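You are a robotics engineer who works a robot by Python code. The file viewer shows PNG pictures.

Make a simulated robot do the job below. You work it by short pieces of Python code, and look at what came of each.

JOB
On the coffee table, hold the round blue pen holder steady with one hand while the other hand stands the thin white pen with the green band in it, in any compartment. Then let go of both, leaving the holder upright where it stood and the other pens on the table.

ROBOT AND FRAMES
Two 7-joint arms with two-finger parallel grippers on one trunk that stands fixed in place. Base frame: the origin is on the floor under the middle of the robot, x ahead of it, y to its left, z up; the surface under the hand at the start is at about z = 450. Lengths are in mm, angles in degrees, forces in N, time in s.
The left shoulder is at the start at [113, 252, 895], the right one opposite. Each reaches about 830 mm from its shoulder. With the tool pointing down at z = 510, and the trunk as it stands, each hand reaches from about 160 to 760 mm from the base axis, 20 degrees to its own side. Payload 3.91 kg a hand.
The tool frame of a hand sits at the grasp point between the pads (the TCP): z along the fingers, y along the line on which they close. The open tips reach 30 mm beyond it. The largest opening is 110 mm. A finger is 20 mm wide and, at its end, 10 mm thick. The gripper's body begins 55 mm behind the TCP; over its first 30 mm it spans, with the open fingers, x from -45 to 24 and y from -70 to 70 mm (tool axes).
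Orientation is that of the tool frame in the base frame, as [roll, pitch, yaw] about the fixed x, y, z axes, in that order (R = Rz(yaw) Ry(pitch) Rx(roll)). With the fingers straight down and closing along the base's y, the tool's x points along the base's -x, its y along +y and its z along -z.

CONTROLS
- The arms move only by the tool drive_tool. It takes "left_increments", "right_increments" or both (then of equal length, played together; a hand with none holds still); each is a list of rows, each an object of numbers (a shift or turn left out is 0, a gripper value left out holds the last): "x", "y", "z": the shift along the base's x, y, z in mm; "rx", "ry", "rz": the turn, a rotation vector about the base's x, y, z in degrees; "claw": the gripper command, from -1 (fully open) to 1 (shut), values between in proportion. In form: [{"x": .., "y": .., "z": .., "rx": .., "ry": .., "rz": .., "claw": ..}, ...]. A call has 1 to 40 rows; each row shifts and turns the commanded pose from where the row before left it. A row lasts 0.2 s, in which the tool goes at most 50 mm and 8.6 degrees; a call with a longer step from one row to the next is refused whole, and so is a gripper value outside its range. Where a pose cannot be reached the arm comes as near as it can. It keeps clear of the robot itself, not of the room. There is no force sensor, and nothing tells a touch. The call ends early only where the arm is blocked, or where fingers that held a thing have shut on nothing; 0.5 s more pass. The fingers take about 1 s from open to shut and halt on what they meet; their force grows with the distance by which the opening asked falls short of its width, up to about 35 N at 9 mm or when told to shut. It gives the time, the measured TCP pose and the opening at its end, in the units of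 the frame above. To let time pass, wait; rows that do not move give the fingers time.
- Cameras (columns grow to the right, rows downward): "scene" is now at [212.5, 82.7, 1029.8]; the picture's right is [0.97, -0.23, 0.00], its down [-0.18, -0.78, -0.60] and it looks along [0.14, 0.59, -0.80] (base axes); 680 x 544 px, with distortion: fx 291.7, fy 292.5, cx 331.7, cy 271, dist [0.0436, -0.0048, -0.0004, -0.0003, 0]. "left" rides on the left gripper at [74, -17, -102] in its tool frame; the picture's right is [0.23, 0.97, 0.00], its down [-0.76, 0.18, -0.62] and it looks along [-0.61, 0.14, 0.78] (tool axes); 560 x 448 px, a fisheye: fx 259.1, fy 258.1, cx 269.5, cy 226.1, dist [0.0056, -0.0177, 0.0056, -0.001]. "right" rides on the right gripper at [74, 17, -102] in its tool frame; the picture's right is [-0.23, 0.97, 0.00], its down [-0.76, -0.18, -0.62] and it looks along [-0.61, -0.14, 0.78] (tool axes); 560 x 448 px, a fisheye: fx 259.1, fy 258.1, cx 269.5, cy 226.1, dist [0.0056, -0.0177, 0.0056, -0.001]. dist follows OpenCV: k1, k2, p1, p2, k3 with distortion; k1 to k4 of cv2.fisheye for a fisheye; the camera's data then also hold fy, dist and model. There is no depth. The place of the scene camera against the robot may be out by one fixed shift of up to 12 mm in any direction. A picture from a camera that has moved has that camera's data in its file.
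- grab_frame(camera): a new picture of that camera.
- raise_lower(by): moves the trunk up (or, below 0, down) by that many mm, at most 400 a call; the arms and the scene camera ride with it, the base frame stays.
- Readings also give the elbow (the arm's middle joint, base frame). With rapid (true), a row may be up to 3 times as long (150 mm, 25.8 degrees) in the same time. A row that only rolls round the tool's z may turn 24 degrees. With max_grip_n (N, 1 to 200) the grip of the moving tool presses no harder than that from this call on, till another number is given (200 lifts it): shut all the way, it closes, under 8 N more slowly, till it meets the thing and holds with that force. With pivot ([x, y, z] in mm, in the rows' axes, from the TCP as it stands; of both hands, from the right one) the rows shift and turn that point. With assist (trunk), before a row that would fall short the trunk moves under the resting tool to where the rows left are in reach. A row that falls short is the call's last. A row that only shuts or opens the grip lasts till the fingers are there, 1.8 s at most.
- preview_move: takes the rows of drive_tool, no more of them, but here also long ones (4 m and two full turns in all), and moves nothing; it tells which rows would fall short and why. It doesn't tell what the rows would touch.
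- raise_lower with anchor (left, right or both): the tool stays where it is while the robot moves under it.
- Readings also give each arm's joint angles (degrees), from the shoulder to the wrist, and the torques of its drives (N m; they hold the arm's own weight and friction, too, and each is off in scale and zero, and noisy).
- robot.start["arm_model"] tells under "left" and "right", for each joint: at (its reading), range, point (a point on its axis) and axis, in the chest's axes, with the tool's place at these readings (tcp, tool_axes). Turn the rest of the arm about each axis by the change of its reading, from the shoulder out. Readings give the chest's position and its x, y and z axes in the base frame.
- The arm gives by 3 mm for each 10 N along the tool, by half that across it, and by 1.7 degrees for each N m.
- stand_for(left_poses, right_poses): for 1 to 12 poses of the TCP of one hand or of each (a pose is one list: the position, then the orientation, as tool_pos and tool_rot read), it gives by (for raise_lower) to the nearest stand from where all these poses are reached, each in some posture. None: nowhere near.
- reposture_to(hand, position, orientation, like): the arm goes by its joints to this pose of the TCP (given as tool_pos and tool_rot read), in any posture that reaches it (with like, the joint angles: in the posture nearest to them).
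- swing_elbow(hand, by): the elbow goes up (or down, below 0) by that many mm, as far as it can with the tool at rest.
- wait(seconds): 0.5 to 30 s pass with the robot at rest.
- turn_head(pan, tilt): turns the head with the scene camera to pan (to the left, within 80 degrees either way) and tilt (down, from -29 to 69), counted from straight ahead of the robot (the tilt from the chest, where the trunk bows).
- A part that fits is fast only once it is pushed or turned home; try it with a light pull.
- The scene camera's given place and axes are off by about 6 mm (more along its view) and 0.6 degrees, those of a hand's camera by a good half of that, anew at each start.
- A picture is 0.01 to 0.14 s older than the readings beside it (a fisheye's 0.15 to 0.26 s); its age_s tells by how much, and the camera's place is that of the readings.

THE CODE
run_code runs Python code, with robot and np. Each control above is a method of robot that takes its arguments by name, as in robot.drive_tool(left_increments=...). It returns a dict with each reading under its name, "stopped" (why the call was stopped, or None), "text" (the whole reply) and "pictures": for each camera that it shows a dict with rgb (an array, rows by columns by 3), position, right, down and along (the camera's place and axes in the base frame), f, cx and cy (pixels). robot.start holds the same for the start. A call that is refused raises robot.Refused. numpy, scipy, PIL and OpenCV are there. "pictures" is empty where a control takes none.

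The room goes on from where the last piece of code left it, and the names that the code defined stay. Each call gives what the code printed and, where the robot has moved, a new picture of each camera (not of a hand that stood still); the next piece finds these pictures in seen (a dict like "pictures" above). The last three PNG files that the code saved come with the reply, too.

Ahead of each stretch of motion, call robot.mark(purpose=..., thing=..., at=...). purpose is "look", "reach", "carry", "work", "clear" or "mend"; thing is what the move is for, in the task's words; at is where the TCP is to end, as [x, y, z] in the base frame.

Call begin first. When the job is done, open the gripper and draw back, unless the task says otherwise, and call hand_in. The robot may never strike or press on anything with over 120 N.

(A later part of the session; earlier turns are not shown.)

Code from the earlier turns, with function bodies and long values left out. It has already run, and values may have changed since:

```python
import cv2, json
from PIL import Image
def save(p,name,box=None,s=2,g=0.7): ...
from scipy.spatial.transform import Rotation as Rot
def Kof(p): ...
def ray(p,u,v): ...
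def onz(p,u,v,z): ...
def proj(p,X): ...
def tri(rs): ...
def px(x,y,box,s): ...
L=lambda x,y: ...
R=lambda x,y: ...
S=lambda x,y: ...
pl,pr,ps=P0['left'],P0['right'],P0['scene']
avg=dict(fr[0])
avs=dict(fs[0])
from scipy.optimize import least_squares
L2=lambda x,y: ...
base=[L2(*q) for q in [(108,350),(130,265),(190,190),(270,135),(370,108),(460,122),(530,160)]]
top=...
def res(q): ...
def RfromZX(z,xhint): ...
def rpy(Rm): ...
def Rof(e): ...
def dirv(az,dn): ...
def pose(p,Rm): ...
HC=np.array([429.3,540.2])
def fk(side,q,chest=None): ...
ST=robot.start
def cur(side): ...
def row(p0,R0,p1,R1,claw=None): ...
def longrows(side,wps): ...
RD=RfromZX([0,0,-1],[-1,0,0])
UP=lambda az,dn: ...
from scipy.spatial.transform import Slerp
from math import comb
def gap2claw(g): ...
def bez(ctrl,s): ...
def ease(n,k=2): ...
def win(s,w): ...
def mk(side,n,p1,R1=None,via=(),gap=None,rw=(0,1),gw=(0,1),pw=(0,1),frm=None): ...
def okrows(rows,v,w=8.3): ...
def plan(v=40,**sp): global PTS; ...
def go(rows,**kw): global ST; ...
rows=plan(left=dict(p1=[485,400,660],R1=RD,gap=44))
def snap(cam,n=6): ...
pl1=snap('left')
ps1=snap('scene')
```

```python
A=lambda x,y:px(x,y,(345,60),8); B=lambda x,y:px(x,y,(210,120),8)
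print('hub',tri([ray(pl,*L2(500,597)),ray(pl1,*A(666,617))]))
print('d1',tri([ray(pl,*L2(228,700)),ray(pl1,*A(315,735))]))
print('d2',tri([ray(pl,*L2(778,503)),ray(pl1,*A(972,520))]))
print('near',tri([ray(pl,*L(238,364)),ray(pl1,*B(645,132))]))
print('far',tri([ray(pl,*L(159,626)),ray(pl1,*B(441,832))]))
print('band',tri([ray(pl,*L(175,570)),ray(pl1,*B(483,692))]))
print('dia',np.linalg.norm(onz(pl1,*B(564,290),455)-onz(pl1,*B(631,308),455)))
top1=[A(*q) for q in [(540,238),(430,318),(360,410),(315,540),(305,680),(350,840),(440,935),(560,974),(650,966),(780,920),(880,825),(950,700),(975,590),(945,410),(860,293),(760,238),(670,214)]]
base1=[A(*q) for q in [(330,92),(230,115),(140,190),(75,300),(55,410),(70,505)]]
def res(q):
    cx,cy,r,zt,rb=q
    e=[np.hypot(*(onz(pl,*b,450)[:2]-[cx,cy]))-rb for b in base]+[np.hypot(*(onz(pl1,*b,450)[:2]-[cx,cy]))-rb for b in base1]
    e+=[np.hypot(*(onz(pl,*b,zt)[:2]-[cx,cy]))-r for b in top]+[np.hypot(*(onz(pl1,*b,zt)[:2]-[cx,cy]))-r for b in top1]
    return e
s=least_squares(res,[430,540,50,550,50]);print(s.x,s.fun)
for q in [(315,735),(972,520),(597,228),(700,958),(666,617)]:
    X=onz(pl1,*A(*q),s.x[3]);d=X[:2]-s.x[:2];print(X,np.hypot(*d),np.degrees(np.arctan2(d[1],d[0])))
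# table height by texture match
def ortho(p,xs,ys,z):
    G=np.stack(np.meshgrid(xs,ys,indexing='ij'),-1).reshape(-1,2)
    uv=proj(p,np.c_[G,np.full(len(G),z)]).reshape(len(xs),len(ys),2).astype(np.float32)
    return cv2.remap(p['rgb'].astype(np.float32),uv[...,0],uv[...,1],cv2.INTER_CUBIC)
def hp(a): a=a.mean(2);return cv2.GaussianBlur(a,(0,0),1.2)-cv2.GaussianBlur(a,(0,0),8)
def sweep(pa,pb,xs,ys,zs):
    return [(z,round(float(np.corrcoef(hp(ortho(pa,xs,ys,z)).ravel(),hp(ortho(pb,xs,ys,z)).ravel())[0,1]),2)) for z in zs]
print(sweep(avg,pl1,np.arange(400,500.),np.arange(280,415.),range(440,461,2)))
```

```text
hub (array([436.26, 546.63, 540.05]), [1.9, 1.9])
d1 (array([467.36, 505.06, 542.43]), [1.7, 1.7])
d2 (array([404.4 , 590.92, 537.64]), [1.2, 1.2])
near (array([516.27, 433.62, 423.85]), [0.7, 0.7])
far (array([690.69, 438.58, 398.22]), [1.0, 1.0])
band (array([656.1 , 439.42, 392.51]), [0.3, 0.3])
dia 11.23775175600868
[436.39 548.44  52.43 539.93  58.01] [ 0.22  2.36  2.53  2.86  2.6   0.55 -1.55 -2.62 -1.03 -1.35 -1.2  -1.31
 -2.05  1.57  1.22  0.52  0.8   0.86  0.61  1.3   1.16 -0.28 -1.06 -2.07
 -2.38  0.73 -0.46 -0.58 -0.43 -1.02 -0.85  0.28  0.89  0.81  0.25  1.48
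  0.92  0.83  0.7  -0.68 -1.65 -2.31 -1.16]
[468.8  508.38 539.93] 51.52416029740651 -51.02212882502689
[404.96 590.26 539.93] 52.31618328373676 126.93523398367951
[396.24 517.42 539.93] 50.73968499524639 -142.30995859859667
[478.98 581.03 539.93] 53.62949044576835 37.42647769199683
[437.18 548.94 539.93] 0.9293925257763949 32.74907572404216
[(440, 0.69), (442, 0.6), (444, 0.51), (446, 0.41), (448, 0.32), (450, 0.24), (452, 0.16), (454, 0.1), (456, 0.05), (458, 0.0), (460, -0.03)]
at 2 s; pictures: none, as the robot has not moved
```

```python
pr1=snap('right')
def matches(pa,pb,z,xr=(385,760),yr=(-250,800),w=24,sr=14,step=30,thr=0.6,res=1.0):
    xs=np.arange(*xr,res);ys=np.arange(*yr,res)
    Oa,Ob=ortho(pa,xs,ys,z),ortho(pb,xs,ys,z);a,b=hp(Oa),hp(Ob);out=[]
    def dark(O,i,j):
        q=O[i-w:i+w+1,j-w:j+w+1]; m=q.mean(2)
        return np.percentile(m,98)<75 and np.percentile(m,2)>4 and np.percentile(q[...,1]-q[...,0],97)<7
    for i in range(w+sr,len(xs)-w-sr,step):
        for j in range(w+sr,len(ys)-w-sr,step):
            if not(dark(Oa,i,j) and dark(Ob,i,j)): continue
            c=cv2.matchTemplate(b[i-w-sr:i+w+sr+1,j-w-sr:j+w+sr+1],a[i-w:i+w+1,j-w:j+w+1],cv2.TM_CCOEFF_NORMED)
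            u,v=np.unravel_index(c.argmax(),c.shape)
            if c[u,v]<thr or min(u,v)==0 or max(u,v)==2*sr: continue
            du=.5*(c[u-1,v]-c[u+1,v])/(c[u-1,v]-2*c[u,v]+c[u+1,v]);dv=.5*(c[u,v-1]-c[u,v+1])/(c[u,v-1]-2*c[u,v]+c[u,v+1])
            d=np.array([u+du-sr,v+dv-sr])*res
            out.append((proj(pa,[xs[i],ys[j],z])[0],proj(pb,[xs[i]+d[0],ys[j]+d[1],z])[0],xs[i],ys[j],d,c[u,v]))
    return out
V={'l0':(avg,'left'),'l1':(pl1,'left'),'r0':(pr1,'right'),'s0':(avs,'scene')}
M={}
for a,b in [('l0','l1'),('l1','r0'),('l0','r0'),('r0','s0'),('l1','s0')]:
    M[a,b]=matches(V[a][0],V[b][0],445);print(a,b,len(M[a,b]))
    for m in M[a,b][::max(1,len(M[a,b])//8)]:print('   ',m[2:])
```

```text
l0 l1 82
    (np.float64(423.0), np.float64(118.0), array([5.35, 0.29]), np.float32(0.77897847))
    (np.float64(423.0), np.float64(418.0), array([4.08, 0.91]), np.float32(0.9764937))
    (np.float64(453.0), np.float64(298.0), array([4.79, 0.49]), np.float32(0.9705293))
    (np.float64(483.0), np.float64(118.0), array([5.12, 0.14]), np.float32(0.9331956))
    (np.float64(483.0), np.float64(718.0), array([4.46, 5.19]), np.float32(0.68765694))
    (np.float64(513.0), np.float64(388.0), array([4.98, 1.42]), np.float32(0.9722632))
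    (np.float64(573.0), np.float64(28.0), array([ 6.96, -0.19]), np.float32(0.9083882))
    (np.float64(663.0), np.float64(-62.0), array([ 7.69, -6.48]), np.float32(0.66766846))
    (np.float64(693.0), np.float64(448.0), array([6.67, 2.37]), np.float32(0.9414466))
l1 r0 128
    (np.float64(423.0), np.float64(118.0), array([-4.81, -3.7 ]), np.float32(0.65046513))
    (np.float64(453.0), np.float64(208.0), array([-4.49, -2.67]), np.float32(0.97039837))
    (np.float64(483.0), np.float64(268.0), array([-4.23, -1.9 ]), np.float32(0.98479384))
    (np.float64(513.0), np.float64(268.0), array([-3.93, -2.08]), np.float32(0.9870283))
    (np.float64(543.0), np.float64(298.0), array([-3.54, -1.9 ]), np.float32(0.981556))
    (np.float64(573.0), np.float64(598.0), array([-3.66,  1.1 ]), np.float32(0.9210801))
    (np.float64(633.0), np.float64(88.0), array([-2.12, -4.84]), np.float32(0.9884733))
    (np.float64(663.0), np.float64(658.0), array([-2.74,  1.64]), np.float32(0.89921135))
l0 r0 144
    (np.float64(423.0), np.float64(-152.0), array([ 1.33, -6.9 ]), np.float32(0.94712174))
    (np.float64(423.0), np.float64(388.0), array([-0.72,  0.02]), np.float32(0.9811661))
    (np.float64(453.0), np.float64(238.0), array([ 0.42, -1.87]), np.float32(0.97925794))
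    (np.float64(483.0), np.float64(88.0), array([ 1.53, -4.02]), np.float32(0.9665556))
    (np.float64(513.0), np.float64(328.0), array([ 1.11, -0.58]), np.float32(0.97307086))
    (np.float64(573.0), np.float64(328.0), array([ 2.31, -0.44]), np.float32(0.96647894))
    (np.float64(633.0), np.float64(208.0), array([ 4.02, -2.21]), np.float32(0.84105533))
    (np.float64(663.0), np.float64(478.0), array([3.92, 2.43]), np.float32(0.9525121))
r0 s0 109
    (np.float64(483.0), np.float64(118.0), array([6.79, 7.04]), np.float32(0.66956186))
    (np.float64(513.0), np.float64(328.0), array([3.29, 8.77]), np.float32(0.62991285))
    (np.float64(543.0), np.float64(478.0), array([2.9 , 9.91]), np.float32(0.6229319))
    (np.float64(573.0), np.float64(328.0), array([3.6 , 9.19]), np.float32(0.9761524))
    (np.float64(603.0), np.float64(298.0), array([4.19, 9.25]), np.float32(0.9812699))
    (np.float64(633.0), np.float64(178.0), array([5.72, 8.7 ]), np.float32(0.8969157))
    (np.float64(633.0), np.float64(628.0), array([ 0.39, 13.02]), np.float32(0.95152897))
    (np.float64(663.0), np.float64(568.0), array([ 1.48, 12.67]), np.float32(0.9458763))
    (np.float64(693.0), np.float64(418.0), array([ 3.41, 11.84]), np.float32(0.97377986))
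l1 s0 67
    (np.float64(483.0), np.float64(178.0), array([2.38, 4.28]), np.float32(0.6213216))
    (np.float64(513.0), np.float64(238.0), array([1.06, 5.16]), np.float32(0.829552))
    (np.float64(543.0), np.float64(178.0), array([1.98, 4.37]), np.float32(0.9743397))
    (np.float64(573.0), np.float64(58.0), array([4.28, 2.26]), np.float32(0.8867605))
    (np.float64(573.0), np.float64(298.0), array([0.68, 6.83]), np.float32(0.96582186))
    (np.float64(633.0), np.float64(88.0), array([4.9 , 3.18]), np.float32(0.9800933))
    (np.float64(663.0), np.float64(88.0), array([5.36, 3.44]), np.float32(0.9644393))
    (np.float64(693.0), np.float64(58.0), array([6.19, 3.14]), np.float32(0.97686476))
    (np.float64(693.0), np.float64(418.0), array([ 1.59, 10.81]), np.float32(0.9612636))
at 2 s; pictures: none, as the robot has not moved
```

```python
def adj(p,*es):
    q=dict(p)
    for e in es:
        C=np.stack([q['right'],q['down'],q['along']],1)
        q['position']=np.array(q['position'])+C@e[:3]
        C=C@Rot.from_rotvec(e[3:6],degrees=True).as_matrix()
        q['right'],q['down'],q['along']=C.T
    return q
def nrm(p,uv):
    pt=np.array(uv,float).reshape(-1,1,2)
    n=(cv2.fisheye.undistortPoints if p['model']=='fisheye' else cv2.undistortPoints)(pt,Kof(p),np.array(p['dist'],float))[:,0]
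    return np.c_[n,np.ones(len(n))]
def hit(p,N,z):
    d=N@np.stack([p['right'],p['down'],p['along']]);o=p['position'];return o+d*((z-o[2])/d[:,2])[:,None]
def bundle():
    global CAL,VE,ZT
    cams=['left','right','scene'];vs=list(V)
    D={k:(nrm(V[k[0]][0],[m[0] for m in ms]),np.array([m[1] for m in ms])) for k,ms in M.items() if ms}
    def unpack(x): return x[0],{c:x[1+6*i:7+6*i] for i,c in enumerate(cams)},{v:x[19+6*i:25+6*i] for i,v in enumerate(vs)}
    def f(x):
        z,cal,ve=unpack(x);Q={v:adj(V[v][0],cal[V[v][1]],ve[v]) for v in vs};e=[]
        for (a,b),(N,uv) in D.items():
            r=(proj(Q[b],hit(Q[a],N,z))-uv).ravel()/0.3; e.append(r/(1+r*r/4)**.35)
        for c in cams: e.append(cal[c]/(np.array([2,2,2,.25,.25,.25])*(2 if c=='scene' else 1)))
        for v in vs: e.append(ve[v]/np.array([.5,.5,.5,.08,.08,.08]))
        return np.concatenate(e)
    s=least_squares(f,np.r_[445,np.zeros(18+6*len(vs))])
    ZT,CAL,VE=unpack(s.x);sd=np.sqrt(np.diag(np.linalg.inv(s.jac.T@s.jac)))
    print('z',ZT,sd[0],'rms',np.sqrt(np.mean(s.fun**2)));print(CAL,sd[1:7]);print(VE)
bundle()
def cv_(v): return adj(V[v][0],CAL[V[v][1]],VE[v])
a,b,c=cv_('l0'),cv_('l1'),cv_('r0')
print('near',tri([ray(a,*L(238,364)),ray(b,*B(645,132)),ray(c,*R(328,279))]))
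print('far',tri([ray(a,*L(159,626)),ray(b,*B(441,832)),ray(c,*R(322,544))]))
print('band',tri([ray(a,*L(175,570)),ray(b,*B(483,692)),ray(c,*R(324,485))]))
print('hub',tri([ray(a,*L2(500,597)),ray(b,*A(666,617))]))
print('d1',tri([ray(a,*L2(228,700)),ray(b,*A(315,735))]))
print('d2',tri([ray(a,*L2(778,503)),ray(b,*A(972,520))]))
p,Rm=cur('left')
for q in (pl1,b): print((proj(q,[p+Rm@[x,y,30] for x in (10,-10) for y in (-22.15,22.15)])-[210,120]+.5)*8-.5)
```

```text
z 447.58260825866466 1.9261638801575225 rms 0.6374690491442461
{'left': array([-1.31,  0.22, -3.3 , -0.45, -0.09, -0.07]), 'right': array([ 2.02,  0.75,  1.57, -0.23, -0.06,  0.11]), 'scene': array([-1.95,  4.68,  6.14, -0.02,  0.8 ,  0.46])} [1.46 1.44 1.39 0.06 0.1  0.12]
{'l0': array([-0.26,  0.55, -0.32, -0.14,  0.07, -0.06]), 'l1': array([ 0.18, -0.54,  0.11,  0.09, -0.07,  0.05]), 'r0': array([ 0.13,  0.05,  0.1 , -0.02, -0.01,  0.01]), 's0': array([-0.03,  0.07,  0.1 , -0.  ,  0.02,  0.01])}
near (array([508.56, 427.89, 452.02]), [0.7, 0.5, 0.3])
far (array([651.56, 427.7 , 454.55]), [1.0, 0.2, 0.8])
band (array([619.23, 427.97, 451.98]), [0.5, 0.3, 0.8])
hub (array([435.99, 541.85, 548.53]), [0.4, 0.4])
d1 (array([465.23, 499.37, 554.34]), [0.3, 0.3])
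d2 (array([405.  , 586.75, 544.22]), [0.3, 0.3])
[[204.53 364.69]
 [805.17 491.  ]
 [162.03 598.69]
 [725.18 708.35]]
[[231.59 366.  ]
 [819.65 490.05]
 [188.59 594.77]
 [740.53 702.43]]
at 2 s; pictures: none, as the robot has not moved
```

```python
rows=plan(left=dict(p1=[602,428,518],R1=RD,via=[[595,427,600]]))
print(robot.preview_move(**rows)['text'])
r2=go(rows)
pl2=snap('left');V['l2']=(pl2,'left')
save(pl2,'a.png',(190,30,370,270),5)
for a,b in [('l1','l2'),('l0','l2'),('r0','l2')]:
    M[a,b]=matches(V[a][0],V[b][0],445);print(a,b,len(M[a,b]))
bundle()
```

```text
every row is in reach
rows 8 stopped None
left [602.2, 429.1, 518.2] [179.8, -0.2, -180.0] 44.3 [-41.2, 136.4, 37.5, 71.9, -65.1, 48.2, -163.9] [367.7, 470.1, 898.7]
right [525.6, 49.5, 792.5] [179.9, 0.1, 180.0] 109.9 [135.3, 3.6, -79.8, 83.6, -87.3, 100.8, -99.4] [445.0, -243.9, 925.2]
l1 l2 54
l0 l2 46
r0 l2 63
z 447.1988271133551 1.535756660801005 rms 0.6227074153219463
{'left': array([-1.51, -0.21, -3.91, -0.52,  0.18, -0.32]), 'right': array([ 2.74,  1.03,  1.95, -0.28,  0.15, -0.08]), 'scene': array([-1.34,  5.33,  5.74,  0.03,  0.63,  0.19])} [1.4  1.41 1.38 0.05 0.08 0.1 ]
{'l0': array([-0.14,  0.36, -0.43, -0.11,  0.04, -0.05]), 'l1': array([ 1.35, -0.48,  0.28,  0.14, -0.1 ,  0.07]), 'r0': array([ 0.17,  0.06,  0.12, -0.03,  0.02, -0.01]), 's0': array([-0.02,  0.08,  0.09,  0.  ,  0.02,  0.  ]), 'l2': array([-1.31,  0.11, -0.09, -0.09,  0.08, -0.05])}
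at 4 s; pictures: scene, left, a.png
```

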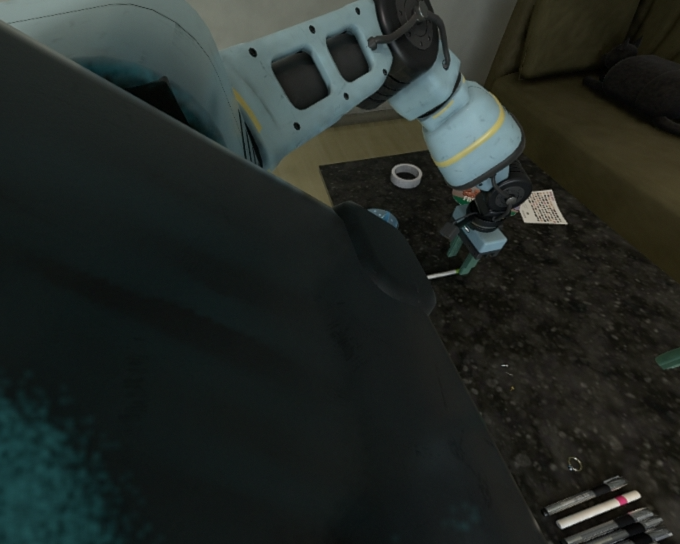

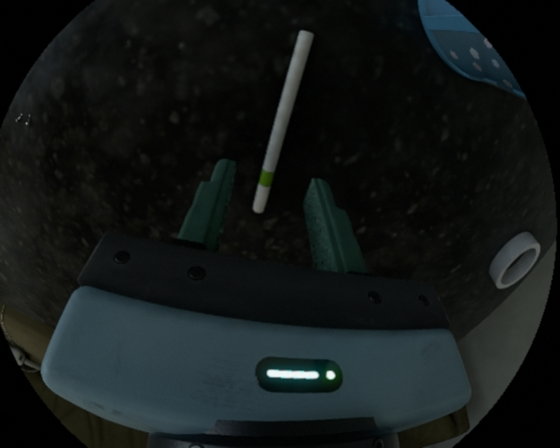

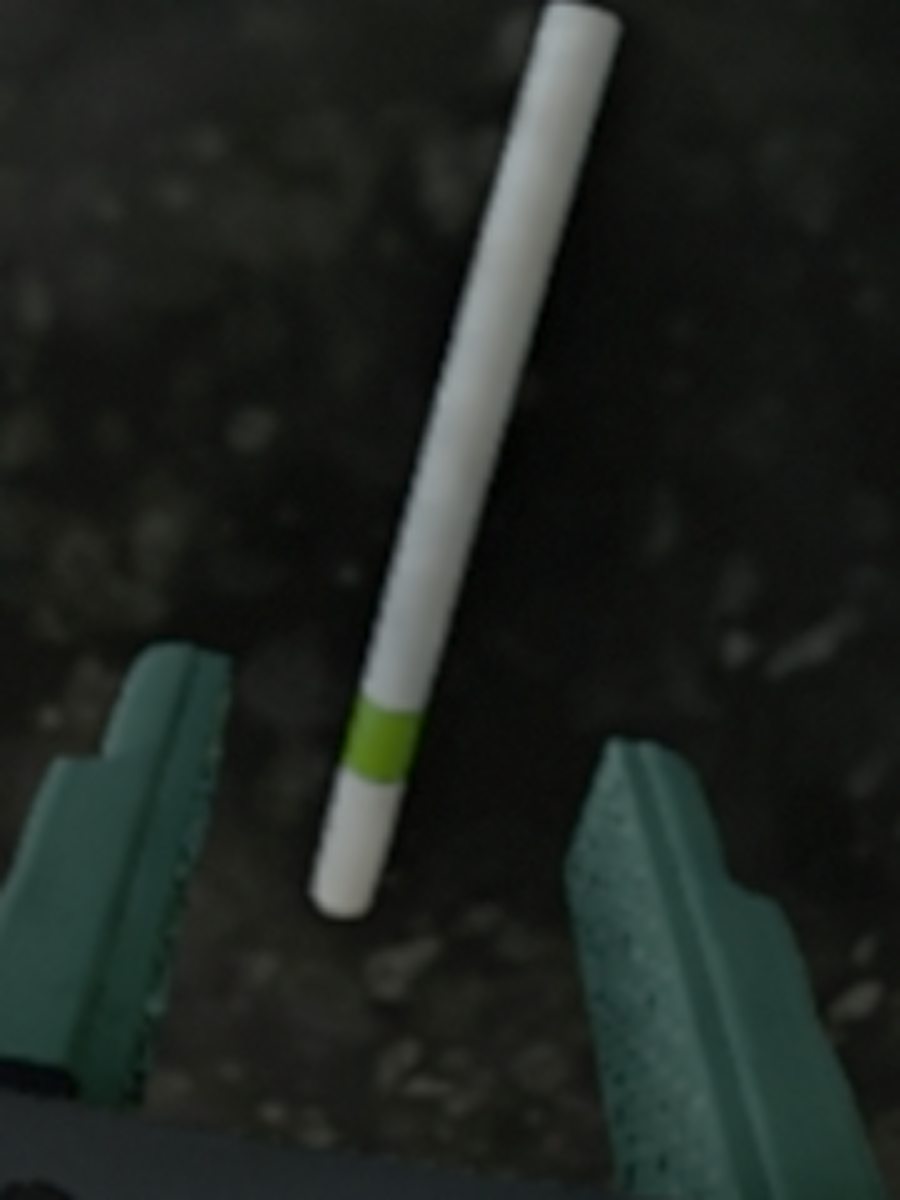

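```python
def crop(p,box,s,g=.55):
    im=p['rgb'][box[1]:box[3],box[0]:box[2]];im=(255*(im/255.)**g).astype(np.uint8);return cv2.resize(im,None,fx=s,fy=s,interpolation=cv2.INTER_CUBIC)
Image.fromarray(np.vstack([np.hstack([crop(avg,(150,140,200,190),10),crop(avg,(335,180,385,230),10)]),np.hstack([crop(pl2,(205,150,255,200),10),crop(pl2,(290,170,340,220),10)])])).save('a.png')
C=lambda x,y:px(x,y,(190,30),5)
a,b,c,d=cv_('l0'),cv_('l1'),cv_('r0'),cv_('l2')
print('near',tri([ray(a,*L(238,364)),ray(b,*B(645,132)),ray(c,*R(328,279)),ray(d,*C(584,12))]))
print('far',tri([ray(a,*L(159,626)),ray(b,*B(441,832)),ray(c,*R(322,544)),ray(d,*C(338,918))]))
print('band',tri([ray(a,*L(175,570)),ray(b,*B(483,692)),ray(c,*R(324,485)),ray(d,*C(383,742))]))
print([onz(d,*C(*q),453) for q in [(545,8),(622,26),(351,728),(415,744),(311,890),(373,903)]])
```

```text
near (array([508.16, 429.9 , 450.94]), [0.8, 0.3, 0.5, 0.4])
far (array([650.96, 430.35, 454.  ]), [1.2, 0.3, 0.6, 0.6])
band (array([618.51, 430.38, 451.6 ]), [0.7, 0.4, 0.7, 0.5])
[array([509.65, 425.14, 453.  ]), array([509.15, 434.8 , 453.  ]), array([616.06, 425.18, 453.  ]), array([616.51, 435.08, 453.  ]), array([646.42, 425.19, 453.  ]), array([646.64, 435.51, 453.  ])]
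at 4 s; pictures: a.png
```

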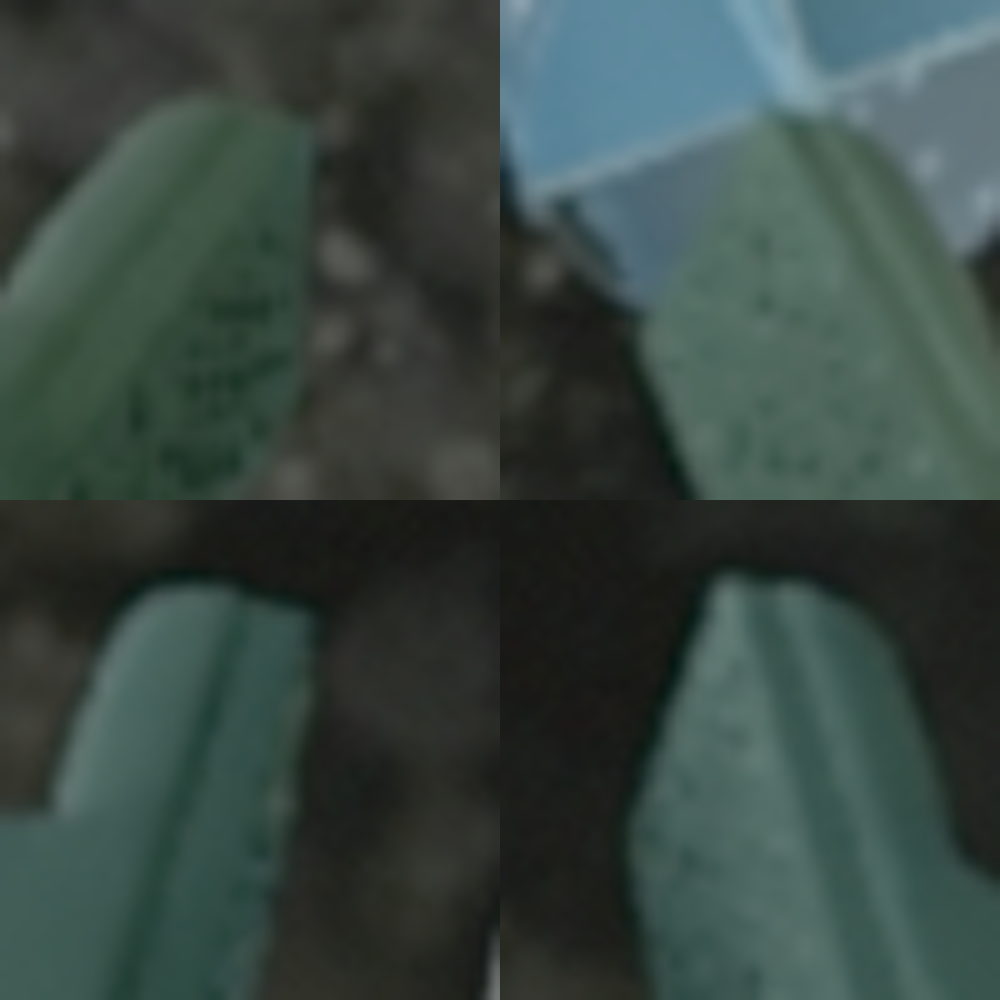

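```python
def toolcam(side):
    p,Rm=cur(side);q=robot.grab_frame(camera=side)['pictures'][side];q=dict(q)
    q['position']=Rm.T@(q['position']-p)
    for k in('right','down','along'):q[k]=Rm.T@q[k]
    return q
TC={s:toolcam(s) for s in('left','right')};print(TC['left']['position'],TC['right']['position'])
FT={'left':[([10,-55,30],px(315,125,(150,140),10)),([10,55,30],px(262,103,(335,180),10)),([-10,55,30],px(138,335,(335,180),10)),
    ([10,-22.15,30],px(318,110,(205,150),10)),([10,22.15,30],px(218,70,(290,170),10)),([-10,22.15,30],px(127,330,(290,170),10))]}
for e in (np.zeros(6),CAL['left']): print(proj(adj(TC['left'],e),[f[0] for f in FT['left']])-[f[1] for f in FT['left']])
def bundle():
    global CAL,VE,ZT
    cams=['left','right','scene'];vs=list(V)
    D={k:(nrm(V[k[0]][0],[m[0] for m in ms]),np.array([m[1] for m in ms])) for k,ms in M.items() if ms}
    def unpack(x): return x[0],{c:x[1+6*i:7+6*i] for i,c in enumerate(cams)},{v:x[19+6*i:25+6*i] for i,v in enumerate(vs)}
    def f(x):
        z,cal,ve=unpack(x);Q={v:adj(V[v][0],cal[V[v][1]],ve[v]) for v in vs};e=[]
        for (a,b),(N,uv) in D.items():
            r=(proj(Q[b],hit(Q[a],N,z))-uv).ravel()/0.3; e.append(r/(1+r*r/4)**.35)
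        for c in cams: e.append(cal[c]/(np.array([2,2,3,.3,.3,.3])*(2 if c=='scene' else 1)))
        for c,ft in FT.items(): e.append((proj(adj(TC[c],cal[c]),[q[0] for q in ft])-[q[1] for q in ft]).ravel()/0.8)
        for v in vs: e.append(ve[v]/np.array([.6,.6,.6,.12,.12,.12]))
        return np.concatenate(e)
    s=least_squares(f,np.r_[445,np.zeros(18+6*len(vs))])
    ZT,CAL,VE=unpack(s.x);sd=np.sqrt(np.diag(np.linalg.inv(s.jac.T@s.jac)))
    print('z',ZT,sd[0],'rms',np.sqrt(np.mean(s.fun**2)));print(CAL,sd[1:7]);print(VE)
bundle()
print(proj(adj(TC['left'],CAL['left']),[f[0] for f in FT['left']])-[f[1] for f in FT['left']])
d=adj(pl2,CAL['left'])
print([onz(d,*C(*q),ZT+5) for q in [(545,8),(622,26),(351,728),(415,744),(311,890),(373,903)]])
```

```text
[  73.76  -14.54 -102.89] [  75.02   17.28 -101.2 ]
[[-5.65  1.5 ]
 [-4.1   0.77]
 [-3.73  2.87]
 [-5.23  2.39]
 [-4.66  1.96]
 [-5.23  3.47]]
[[-1.46  0.64]
 [-4.43  0.21]
 [-3.97  1.56]
 [-2.12  1.75]
 [-3.58  1.42]
 [-4.2   2.1 ]]
z 445.8218135212062 0.9982036259566975 rms 0.6165589826962216
{'left': array([-3.19,  0.19, -1.69, -0.52,  0.09, -0.21]), 'right': array([ 1.86,  1.22,  4.08, -0.27,  0.08,  0.  ]), 'scene': array([0.12, 6.53, 6.85, 0.03, 0.7 , 0.27])} [0.32 0.3  0.73 0.07 0.1  0.11]
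{'l0': array([ 0.15,  0.33, -0.41, -0.11,  0.06, -0.06]), 'l1': array([ 1.4 , -0.45,  0.28,  0.14, -0.09,  0.05]), 'r0': array([ 0.17,  0.11,  0.16, -0.04,  0.01,  0.  ]), 's0': array([0.  , 0.15, 0.07, 0.  , 0.03, 0.01]), 'l2': array([-1.54,  0.09, -0.16, -0.1 ,  0.1 , -0.07])}
[[ 0.3  -1.01]
 [-0.47 -0.95]
 [-0.24  0.72]
 [ 0.59  0.17]
 [ 0.09  0.08]
 [-0.78  1.17]]
[array([511.13, 425.13, 450.82]), array([510.67, 434.82, 450.82]), array([617.81, 424.72, 450.82]), array([618.3 , 434.64, 450.82]), array([648.22, 424.61, 450.82]), array([648.47, 434.94, 450.82])]
at 4 s; pictures: none, as the robot has not moved
```

```python
g=robot.grab_frame(camera='left');print(g['text']);print(g['pictures']['left']['position'],r2['pictures']['left']['position'] if r2['pictures'] else None, seen['left']['position'],pl2['position'])
for s,sg in(('left',1),('right',-1)):
    TC[s].update(position=np.array([74,-17.*sg,-102]),right=np.array([.2272*sg,.9738,0]),down=np.array([-.762,.1778*sg,-.6226]),along=np.array([-.6063,.1415*sg,.7825]))
def toolfrom(side,q):
    Cb=np.stack([q['right'],q['down'],q['along']],1);Ct=np.stack([TC[side][k] for k in('right','down','along')],1)
    Rm=Rot.from_matrix(Cb@Ct.T).as_matrix();return q['position']-Rm@TC[side]['position'],Rm
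for q in (pl,pl1,pl2): t=toolfrom('left',q);print(t[0],np.array(rpy(t[1])))
t=toolfrom('right',pr);print(t[0],np.array(rpy(t[1])))
bundle()
print(proj(adj(TC['left'],CAL['left']),[f[0] for f in FT['left']])-[f[1] for f in FT['left']])
d=adj(pl2,CAL['left'])
print([onz(d,*C(*q),ZT+5) for q in [(545,8),(622,26),(351,728),(415,744),(311,890),(373,903)]])
```

```text
taken
[528.8 414.2 621.3] None [528.8 414.2 621.3] [528.8 414.2 621.3]
[336.39 351.72 812.68] [-179.97   -0.01  179.98]
[485.32 398.43 660.93] [-179.95    0.19 -179.91]
[602.59 431.28 519.16] [179.89  -0.13 179.92]
[524.4   49.34 791.63] [-179.93    0.    179.98]
z 446.4801435416587 0.9978969007038402 rms 0.6166358658179799
{'left': array([-1.3 ,  1.42, -1.81, -0.53,  0.1 , -0.2 ]), 'right': array([ 3.56,  1.66,  3.42, -0.28,  0.08,  0.01]), 'scene': array([-0.05,  4.63,  7.25,  0.04,  0.71,  0.27])} [0.32 0.3  0.73 0.07 0.1  0.11]
{'l0': array([ 0.09,  0.28, -0.52, -0.1 ,  0.05, -0.07]), 'l1': array([ 1.34, -0.48,  0.28,  0.15, -0.1 ,  0.05]), 'r0': array([ 0.32,  0.15,  0.14, -0.04,  0.01,  0.  ]), 's0': array([-0.  ,  0.1 ,  0.07,  0.  ,  0.03,  0.01]), 'l2': array([-1.59,  0.06, -0.06, -0.09,  0.09, -0.07])}
[[ 0.32 -1.04]
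 [-0.42 -0.88]
 [-0.23  0.78]
 [ 0.69  0.19]
 [ 0.2   0.14]
 [-0.72  1.24]]
[array([511.57, 427.24, 451.48]), array([511.1 , 436.94, 451.48]), array([618.37, 426.83, 451.48]), array([618.87, 436.76, 451.48]), array([648.82, 426.71, 451.48]), array([649.08, 437.06, 451.48])]
at 4 s; pictures: none, as the robot has not moved
```

```python
rows={'left_increments':[dict(z=-13,y=.3),dict(z=-15,y=.3),dict(z=-9),dict(z=-4.2),dict(claw=1)]}
print(robot.preview_move(**rows)['text'])
r3=go(rows,max_grip_n=20)
pl3=snap('left');save(pl3,'a.png',(190,0,370,240),5)
```

```text
every row is in reach
rows 5 stopped None
left [602.1, 428.7, 478.9] [-180.0, 0.0, 179.8] 7.7 [-47.7, 138.7, 38.8, 66.6, -63.4, 45.3, -166.3] [378.3, 455.2, 876.4]
right [525.0, 49.0, 792.8] [179.9, 0.1, 180.0] 109.9 [135.3, 3.6, -79.8, 83.6, -87.3, 100.8, -99.4] [445.0, -243.9, 925.2]
at 7 s; pictures: scene, left, a.png
```

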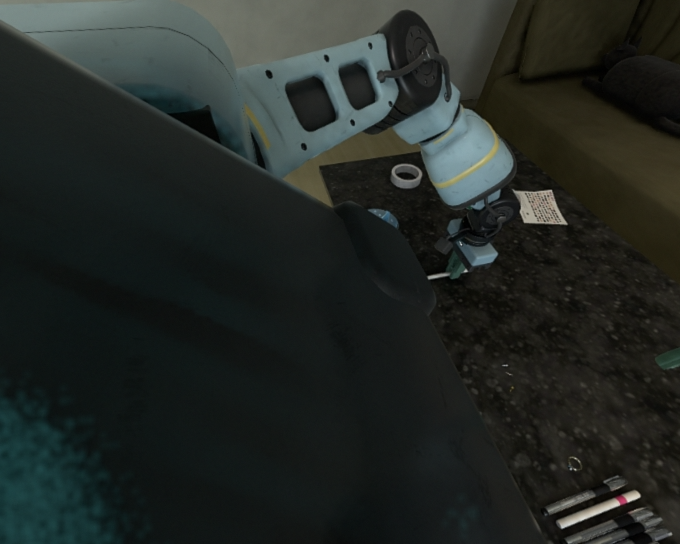

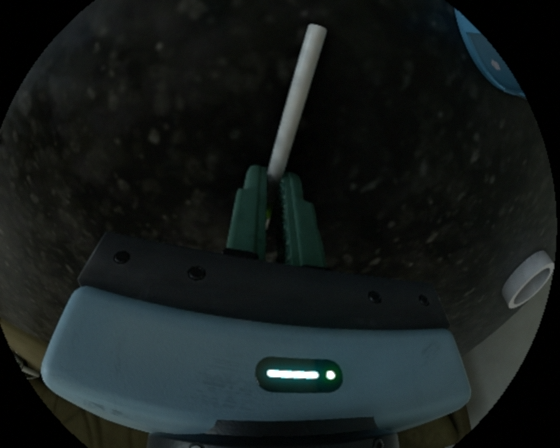

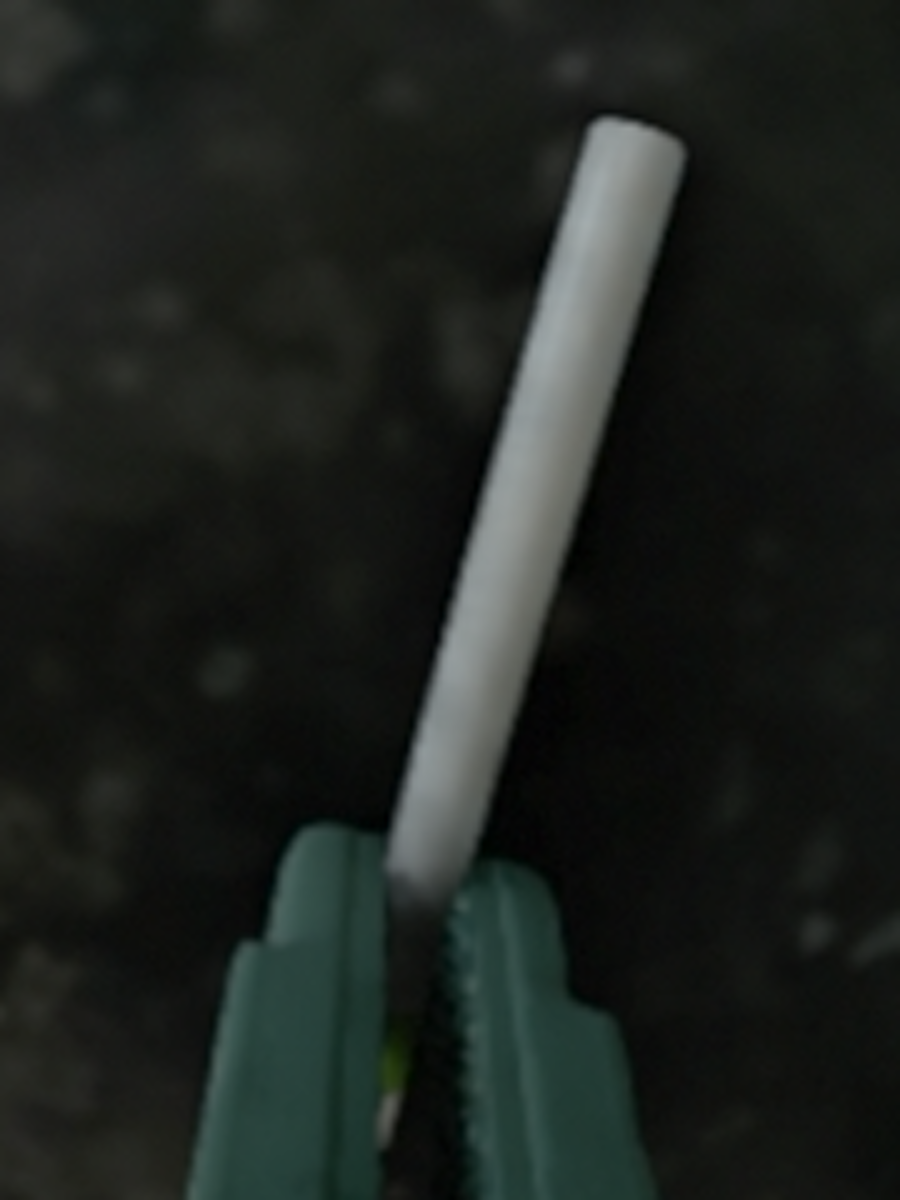

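```python
V['l3']=(pl3,'left')
for a,b in [('l1','l3'),('l2','l3'),('r0','l3')]:
    M[a,b]=matches(V[a][0],V[b][0],445);print(a,b,len(M[a,b]))
bundle()
C3=lambda x,y:px(x,y,(190,0),5)
d,e_=cv_('l2'),cv_('l3')
print([onz(e_,*C3(*q),ZT+5) for q in [(588,126),(686,155),(396,820),(478,838)]])
print([onz(d,*C(*q),ZT+5) for q in [(545,8),(622,26),(351,728),(415,744),(311,890),(373,903)]])
print(toolfrom('left',adj(pl3,VE['l3']))[0])
a,b=cv_('l0'),cv_('l1')
def res(q):
    cx,cy,r,zt,rb=q
    e=[np.hypot(*(onz(a,*u,ZT)[:2]-[cx,cy]))-rb for u in base]+[np.hypot(*(onz(b,*u,ZT)[:2]-[cx,cy]))-rb for u in base1]
    e+=[np.hypot(*(onz(d,*u,ZT)[:2]-[cx,cy]))-rb for u in [(418,5),(422,26),(431,45)]]
    e+=[np.hypot(*(onz(a,*u,zt)[:2]-[cx,cy]))-r for u in top]+[np.hypot(*(onz(b,*u,zt)[:2]-[cx,cy]))-r for u in top1]
    return e
s=least_squares(res,[430,540,50,550,50]);print(s.x,s.fun)
save(pl2,'a.png',(400,0,540,110),7);save(pl3,'b.png',(400,0,540,110),7)
```

```text
l1 l3 41
l2 l3 70
r0 l3 52
z 447.67873969412744 0.8666399332888485 rms 0.6137021535475026
{'left': array([-1.51,  1.39, -1.81, -0.54,  0.18, -0.23]), 'right': array([ 4.26,  1.69,  3.29, -0.28,  0.11, -0.03]), 'scene': array([0.42, 4.23, 7.83, 0.03, 0.68, 0.23])} [0.3  0.28 0.73 0.06 0.09 0.1 ]
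{'l0': array([ 0.17,  0.48, -0.33, -0.09,  0.  , -0.08]), 'l1': array([ 1.53, -0.35, -0.07,  0.15, -0.15,  0.03]), 'r0': array([ 0.38,  0.15,  0.13, -0.04,  0.02, -0.  ]), 's0': array([0.01, 0.1 , 0.08, 0.  , 0.03, 0.01]), 'l2': array([-1.35,  0.22, -0.89, -0.08,  0.04, -0.09]), 'l3': array([-0.57, -0.54,  0.97, -0.01,  0.15,  0.03])}
[array([511.56, 424.26, 452.68]), array([511.49, 433.88, 452.68]), array([589.16, 424.38, 452.68]), array([589.2 , 433.81, 452.68])]
[array([511.79, 425.66, 452.68]), array([511.29, 435.34, 452.68]), array([618.43, 425.58, 452.68]), array([618.9 , 435.5 , 452.68]), array([648.86, 425.56, 452.68]), array([649.1 , 435.89, 452.68])]
[602.8  428.81 479.59]
[437.66 546.65  51.83 546.07  53.75] [ 0.93  1.17  0.12  0.14  0.49 -0.21 -0.44  0.    0.7  -0.27 -0.27 -0.03
 -0.09 -1.11 -0.41 -0.73  1.6   0.59 -0.71 -0.68 -0.52 -0.53  0.58  1.91
  1.42  1.35  0.72 -0.76  1.6   0.86  0.66  0.58 -0.38 -0.72 -0.25 -0.13
 -0.57 -1.3  -0.2  -0.71 -0.56 -0.37 -0.95 -1.2  -1.36  0.03]
at 7 s; pictures: a.png, b.png
```

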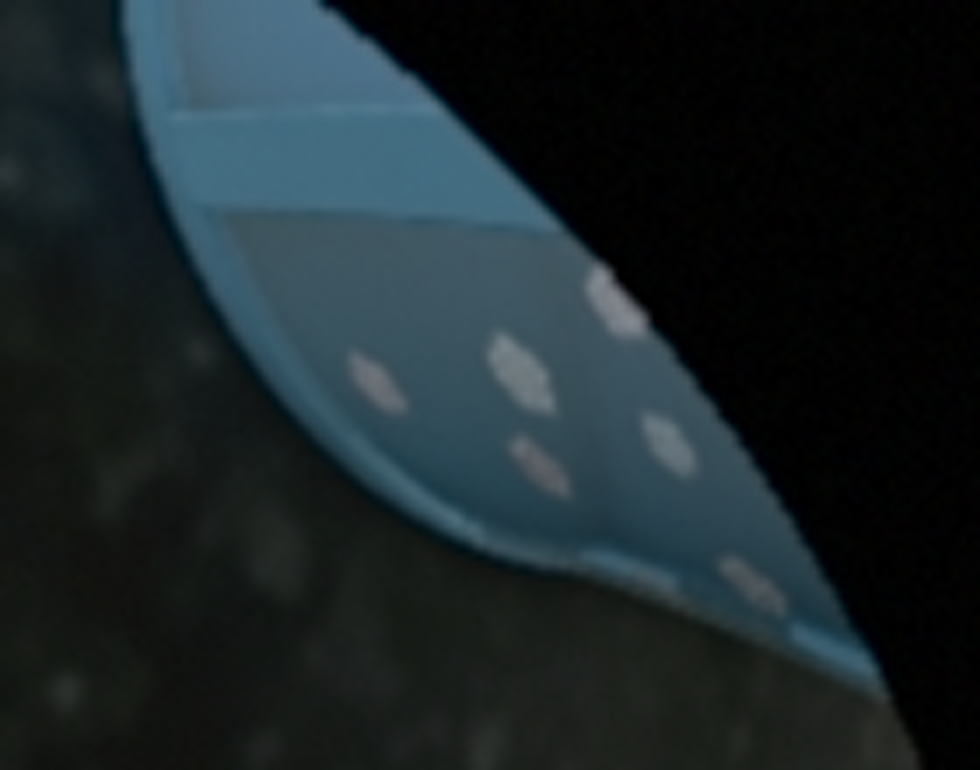

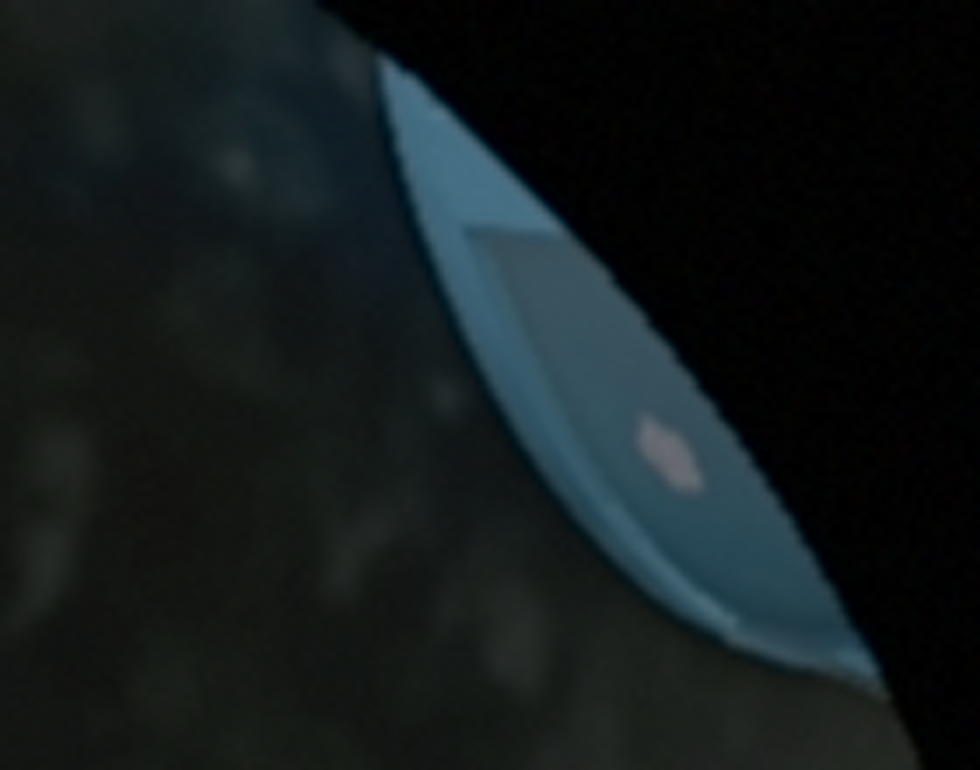

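```python
HC=np.array([437.7,546.6])
def chain(side,frm,wps):
    p,Rm=frm;rows=[]
    for p1,R1 in wps:
        rows.append(row(p,Rm,p1,R1));p,Rm=np.array(p1,float),R1
    return rows
for azl,azr,PX,PY in [(-78,75,455,300),(-78,80,455,300),(-78,75,455,285),(-78,80,455,320),(-85,80,455,300)]:
    RLh=UP(azl,0.01); RLg=UP(azl,30); RR=UP(azr,20)
    penH=np.array([PX,PY,665.]); lh=penH-27*RLh[:,2]; rg=penH+[0,0,77]-14*RR[:,2]
    p0=cur('left')[0]
    rows=plan(left=dict(p1=lh,R1=RLh,via=[p0+[0,0,130],[520,390,680]],rw=(.12,1)),right=dict(p1=rg-65*RR[:,2],R1=RR,gap=44))
    hg=np.r_[HC,525]-12*dirv(azl,0); sh=np.r_[penH[:2]+[3,28]-HC,0]
    Lw=PTS['left'][1::2]+[(lh,RLh),(lh-60*RLh[:,2],RLh),(hg-45*dirv(azl,0)+[0,0,55],RLg),(hg,RLg),(hg+sh,RLg),(hg+sh,RLg),(hg+sh,RLg),(hg,RLg),(hg-60*RLg[:,2]+[0,0,30],RLg)]
    ri=rg*[1,1,0]+[0,0,585]
    Rw=PTS['right'][1::2]+[(rg,RR)]*5+[(ri,RR)]+[(ri-80*RR[:,2],RR)]*3
    print(azl,azr,PX,PY,len(PTS['left']),len(Lw),robot.preview_move(**rows)['text'],'|',robot.preview_move(left_increments=longrows('left',Lw),right_increments=longrows('right',Rw))['text'])
```

```text
-78 75 455 300 20 19 every row is in reach | every row is in reach
-78 80 455 300 20 19 every row is in reach | every row is in reach
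-78 75 455 285 20 19 every row is in reach | every row is in reach
-78 80 455 320 20 19 every row is in reach | every row is in reach
-85 80 455 300 19 18 every row is in reach | left hand would fall short: row 12, 18 (row 12: joint 1 at its end (1 is at the shoulder); short by 5.0 mm and 0.0 degrees; another posture of the arm reaches the last pose; with assist the robot looks for a place from which the rows are in reach)
at 7 s; pictures: scene
```

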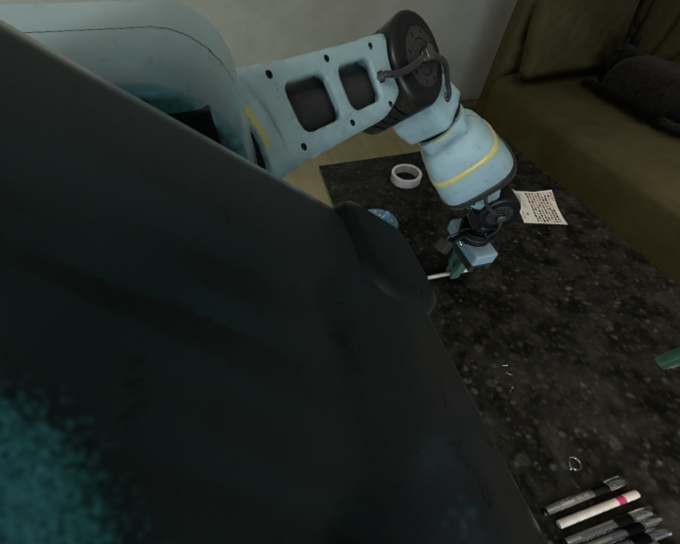

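```python
azl,azr,PX,PY=-78,78,455,305
RLh=UP(azl,0.01); RLg=UP(azl,30); RR=UP(azr,20)
penH=np.array([PX,PY,665.]); lh=penH-27*RLh[:,2]; rg=penH+[0,0,77]-14*RR[:,2]
p0=cur('left')[0]
rows=plan(left=dict(p1=lh,R1=RLh,via=[p0+[0,0,130],[520,390,680]],rw=(.12,1)),right=dict(p1=rg-55*RR[:,2],R1=RR,gap=44))
dm=min(np.linalg.norm((pl_+Rl@[x,0,27])-(pr_+Rr@[0,y,30])) for (pl_,Rl),(pr_,Rr) in zip(PTS['left'],PTS['right']) for x in(0,50,92) for y in(-40,0,40))
t=robot.preview_move(**rows)['text'];print(dm,t)
if dm>25 and t.startswith('every'):
    robot.mark(purpose='carry',thing='thin white pen with the green band',at=lh.round().tolist())
    r4=go(rows)
```

```text
36.67099015376208 every row is in reach
rows 20 stopped None
left [449.5, 333.5, 661.7] [68.0, -89.8, 33.7] 7.7 [-49.6, 100.2, 47.7, 98.6, 16.2, 65.9, -137.9] [194.2, 575.9, 873.6]
right [442.9, 241.8, 765.0] [-180.0, -69.9, 78.1] 44.4 [95.3, -1.6, -69.0, 104.9, -140.3, 48.2, 16.1] [388.2, -215.0, 709.7]
at 11 s; pictures: scene, right, left
```

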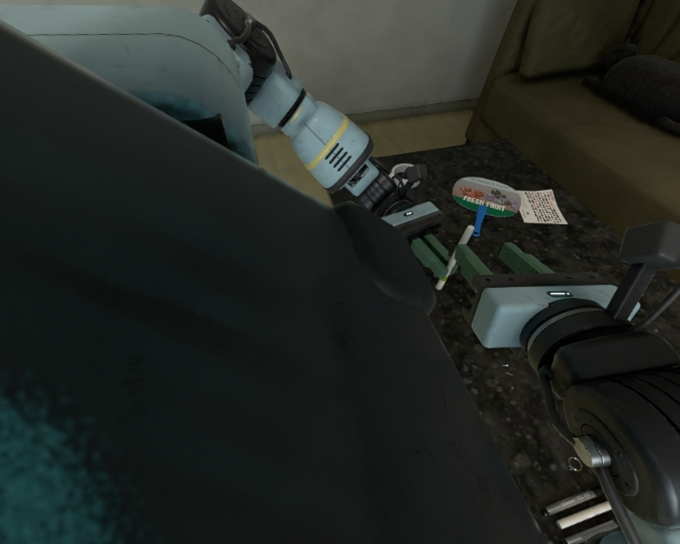

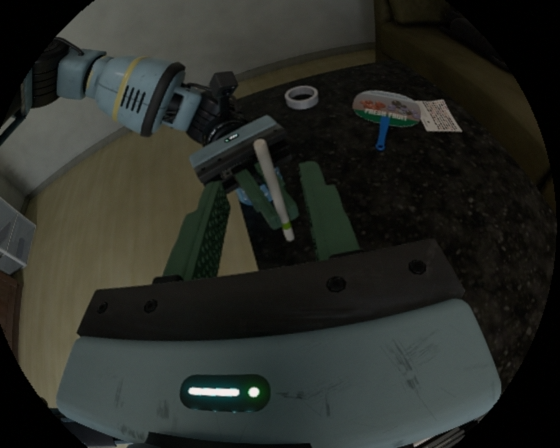

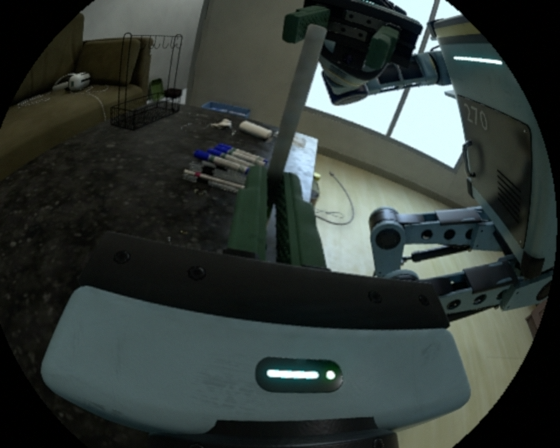

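```python
pl4,pr4,ps4=snap('left'),snap('right'),snap('scene')
save(pr4,'a.png',(200,125,330,255),8);save(pl4,'b.png',(260,0,410,110),7);save(ps4,'c.png',(400,210,540,300),7)
print(toolfrom('left',pl4)[0],toolfrom('right',pr4)[0],ST['chest position'],lh,rg-55*RR[:,2])
p,Rm=cur('left');ends=[p+Rm@[92,0,27],p+Rm@[-49,0,27]];print(ends)
print((proj(adj(pr4,CAL['right']),ends)-[200,125]+.5)*8,(proj(adj(ps4,CAL['scene']),ends)-[400,210]+.5)*7)
```

```text
[449.87 333.44 660.67] [441.88 241.45 764.32] [97.9, -0.2, 908.2] [449.39 331.41 665.  ] [441.52 241.58 765.6 ]
[array([455.24, 307.24, 753.73]), array([454.83, 306.97, 612.74])]
[[467.38 126.11]
 [716.82 903.9 ]] [[501.35 119.51]
 [269.72 549.45]]
at 11 s; pictures: a.png, b.png, c.png
```

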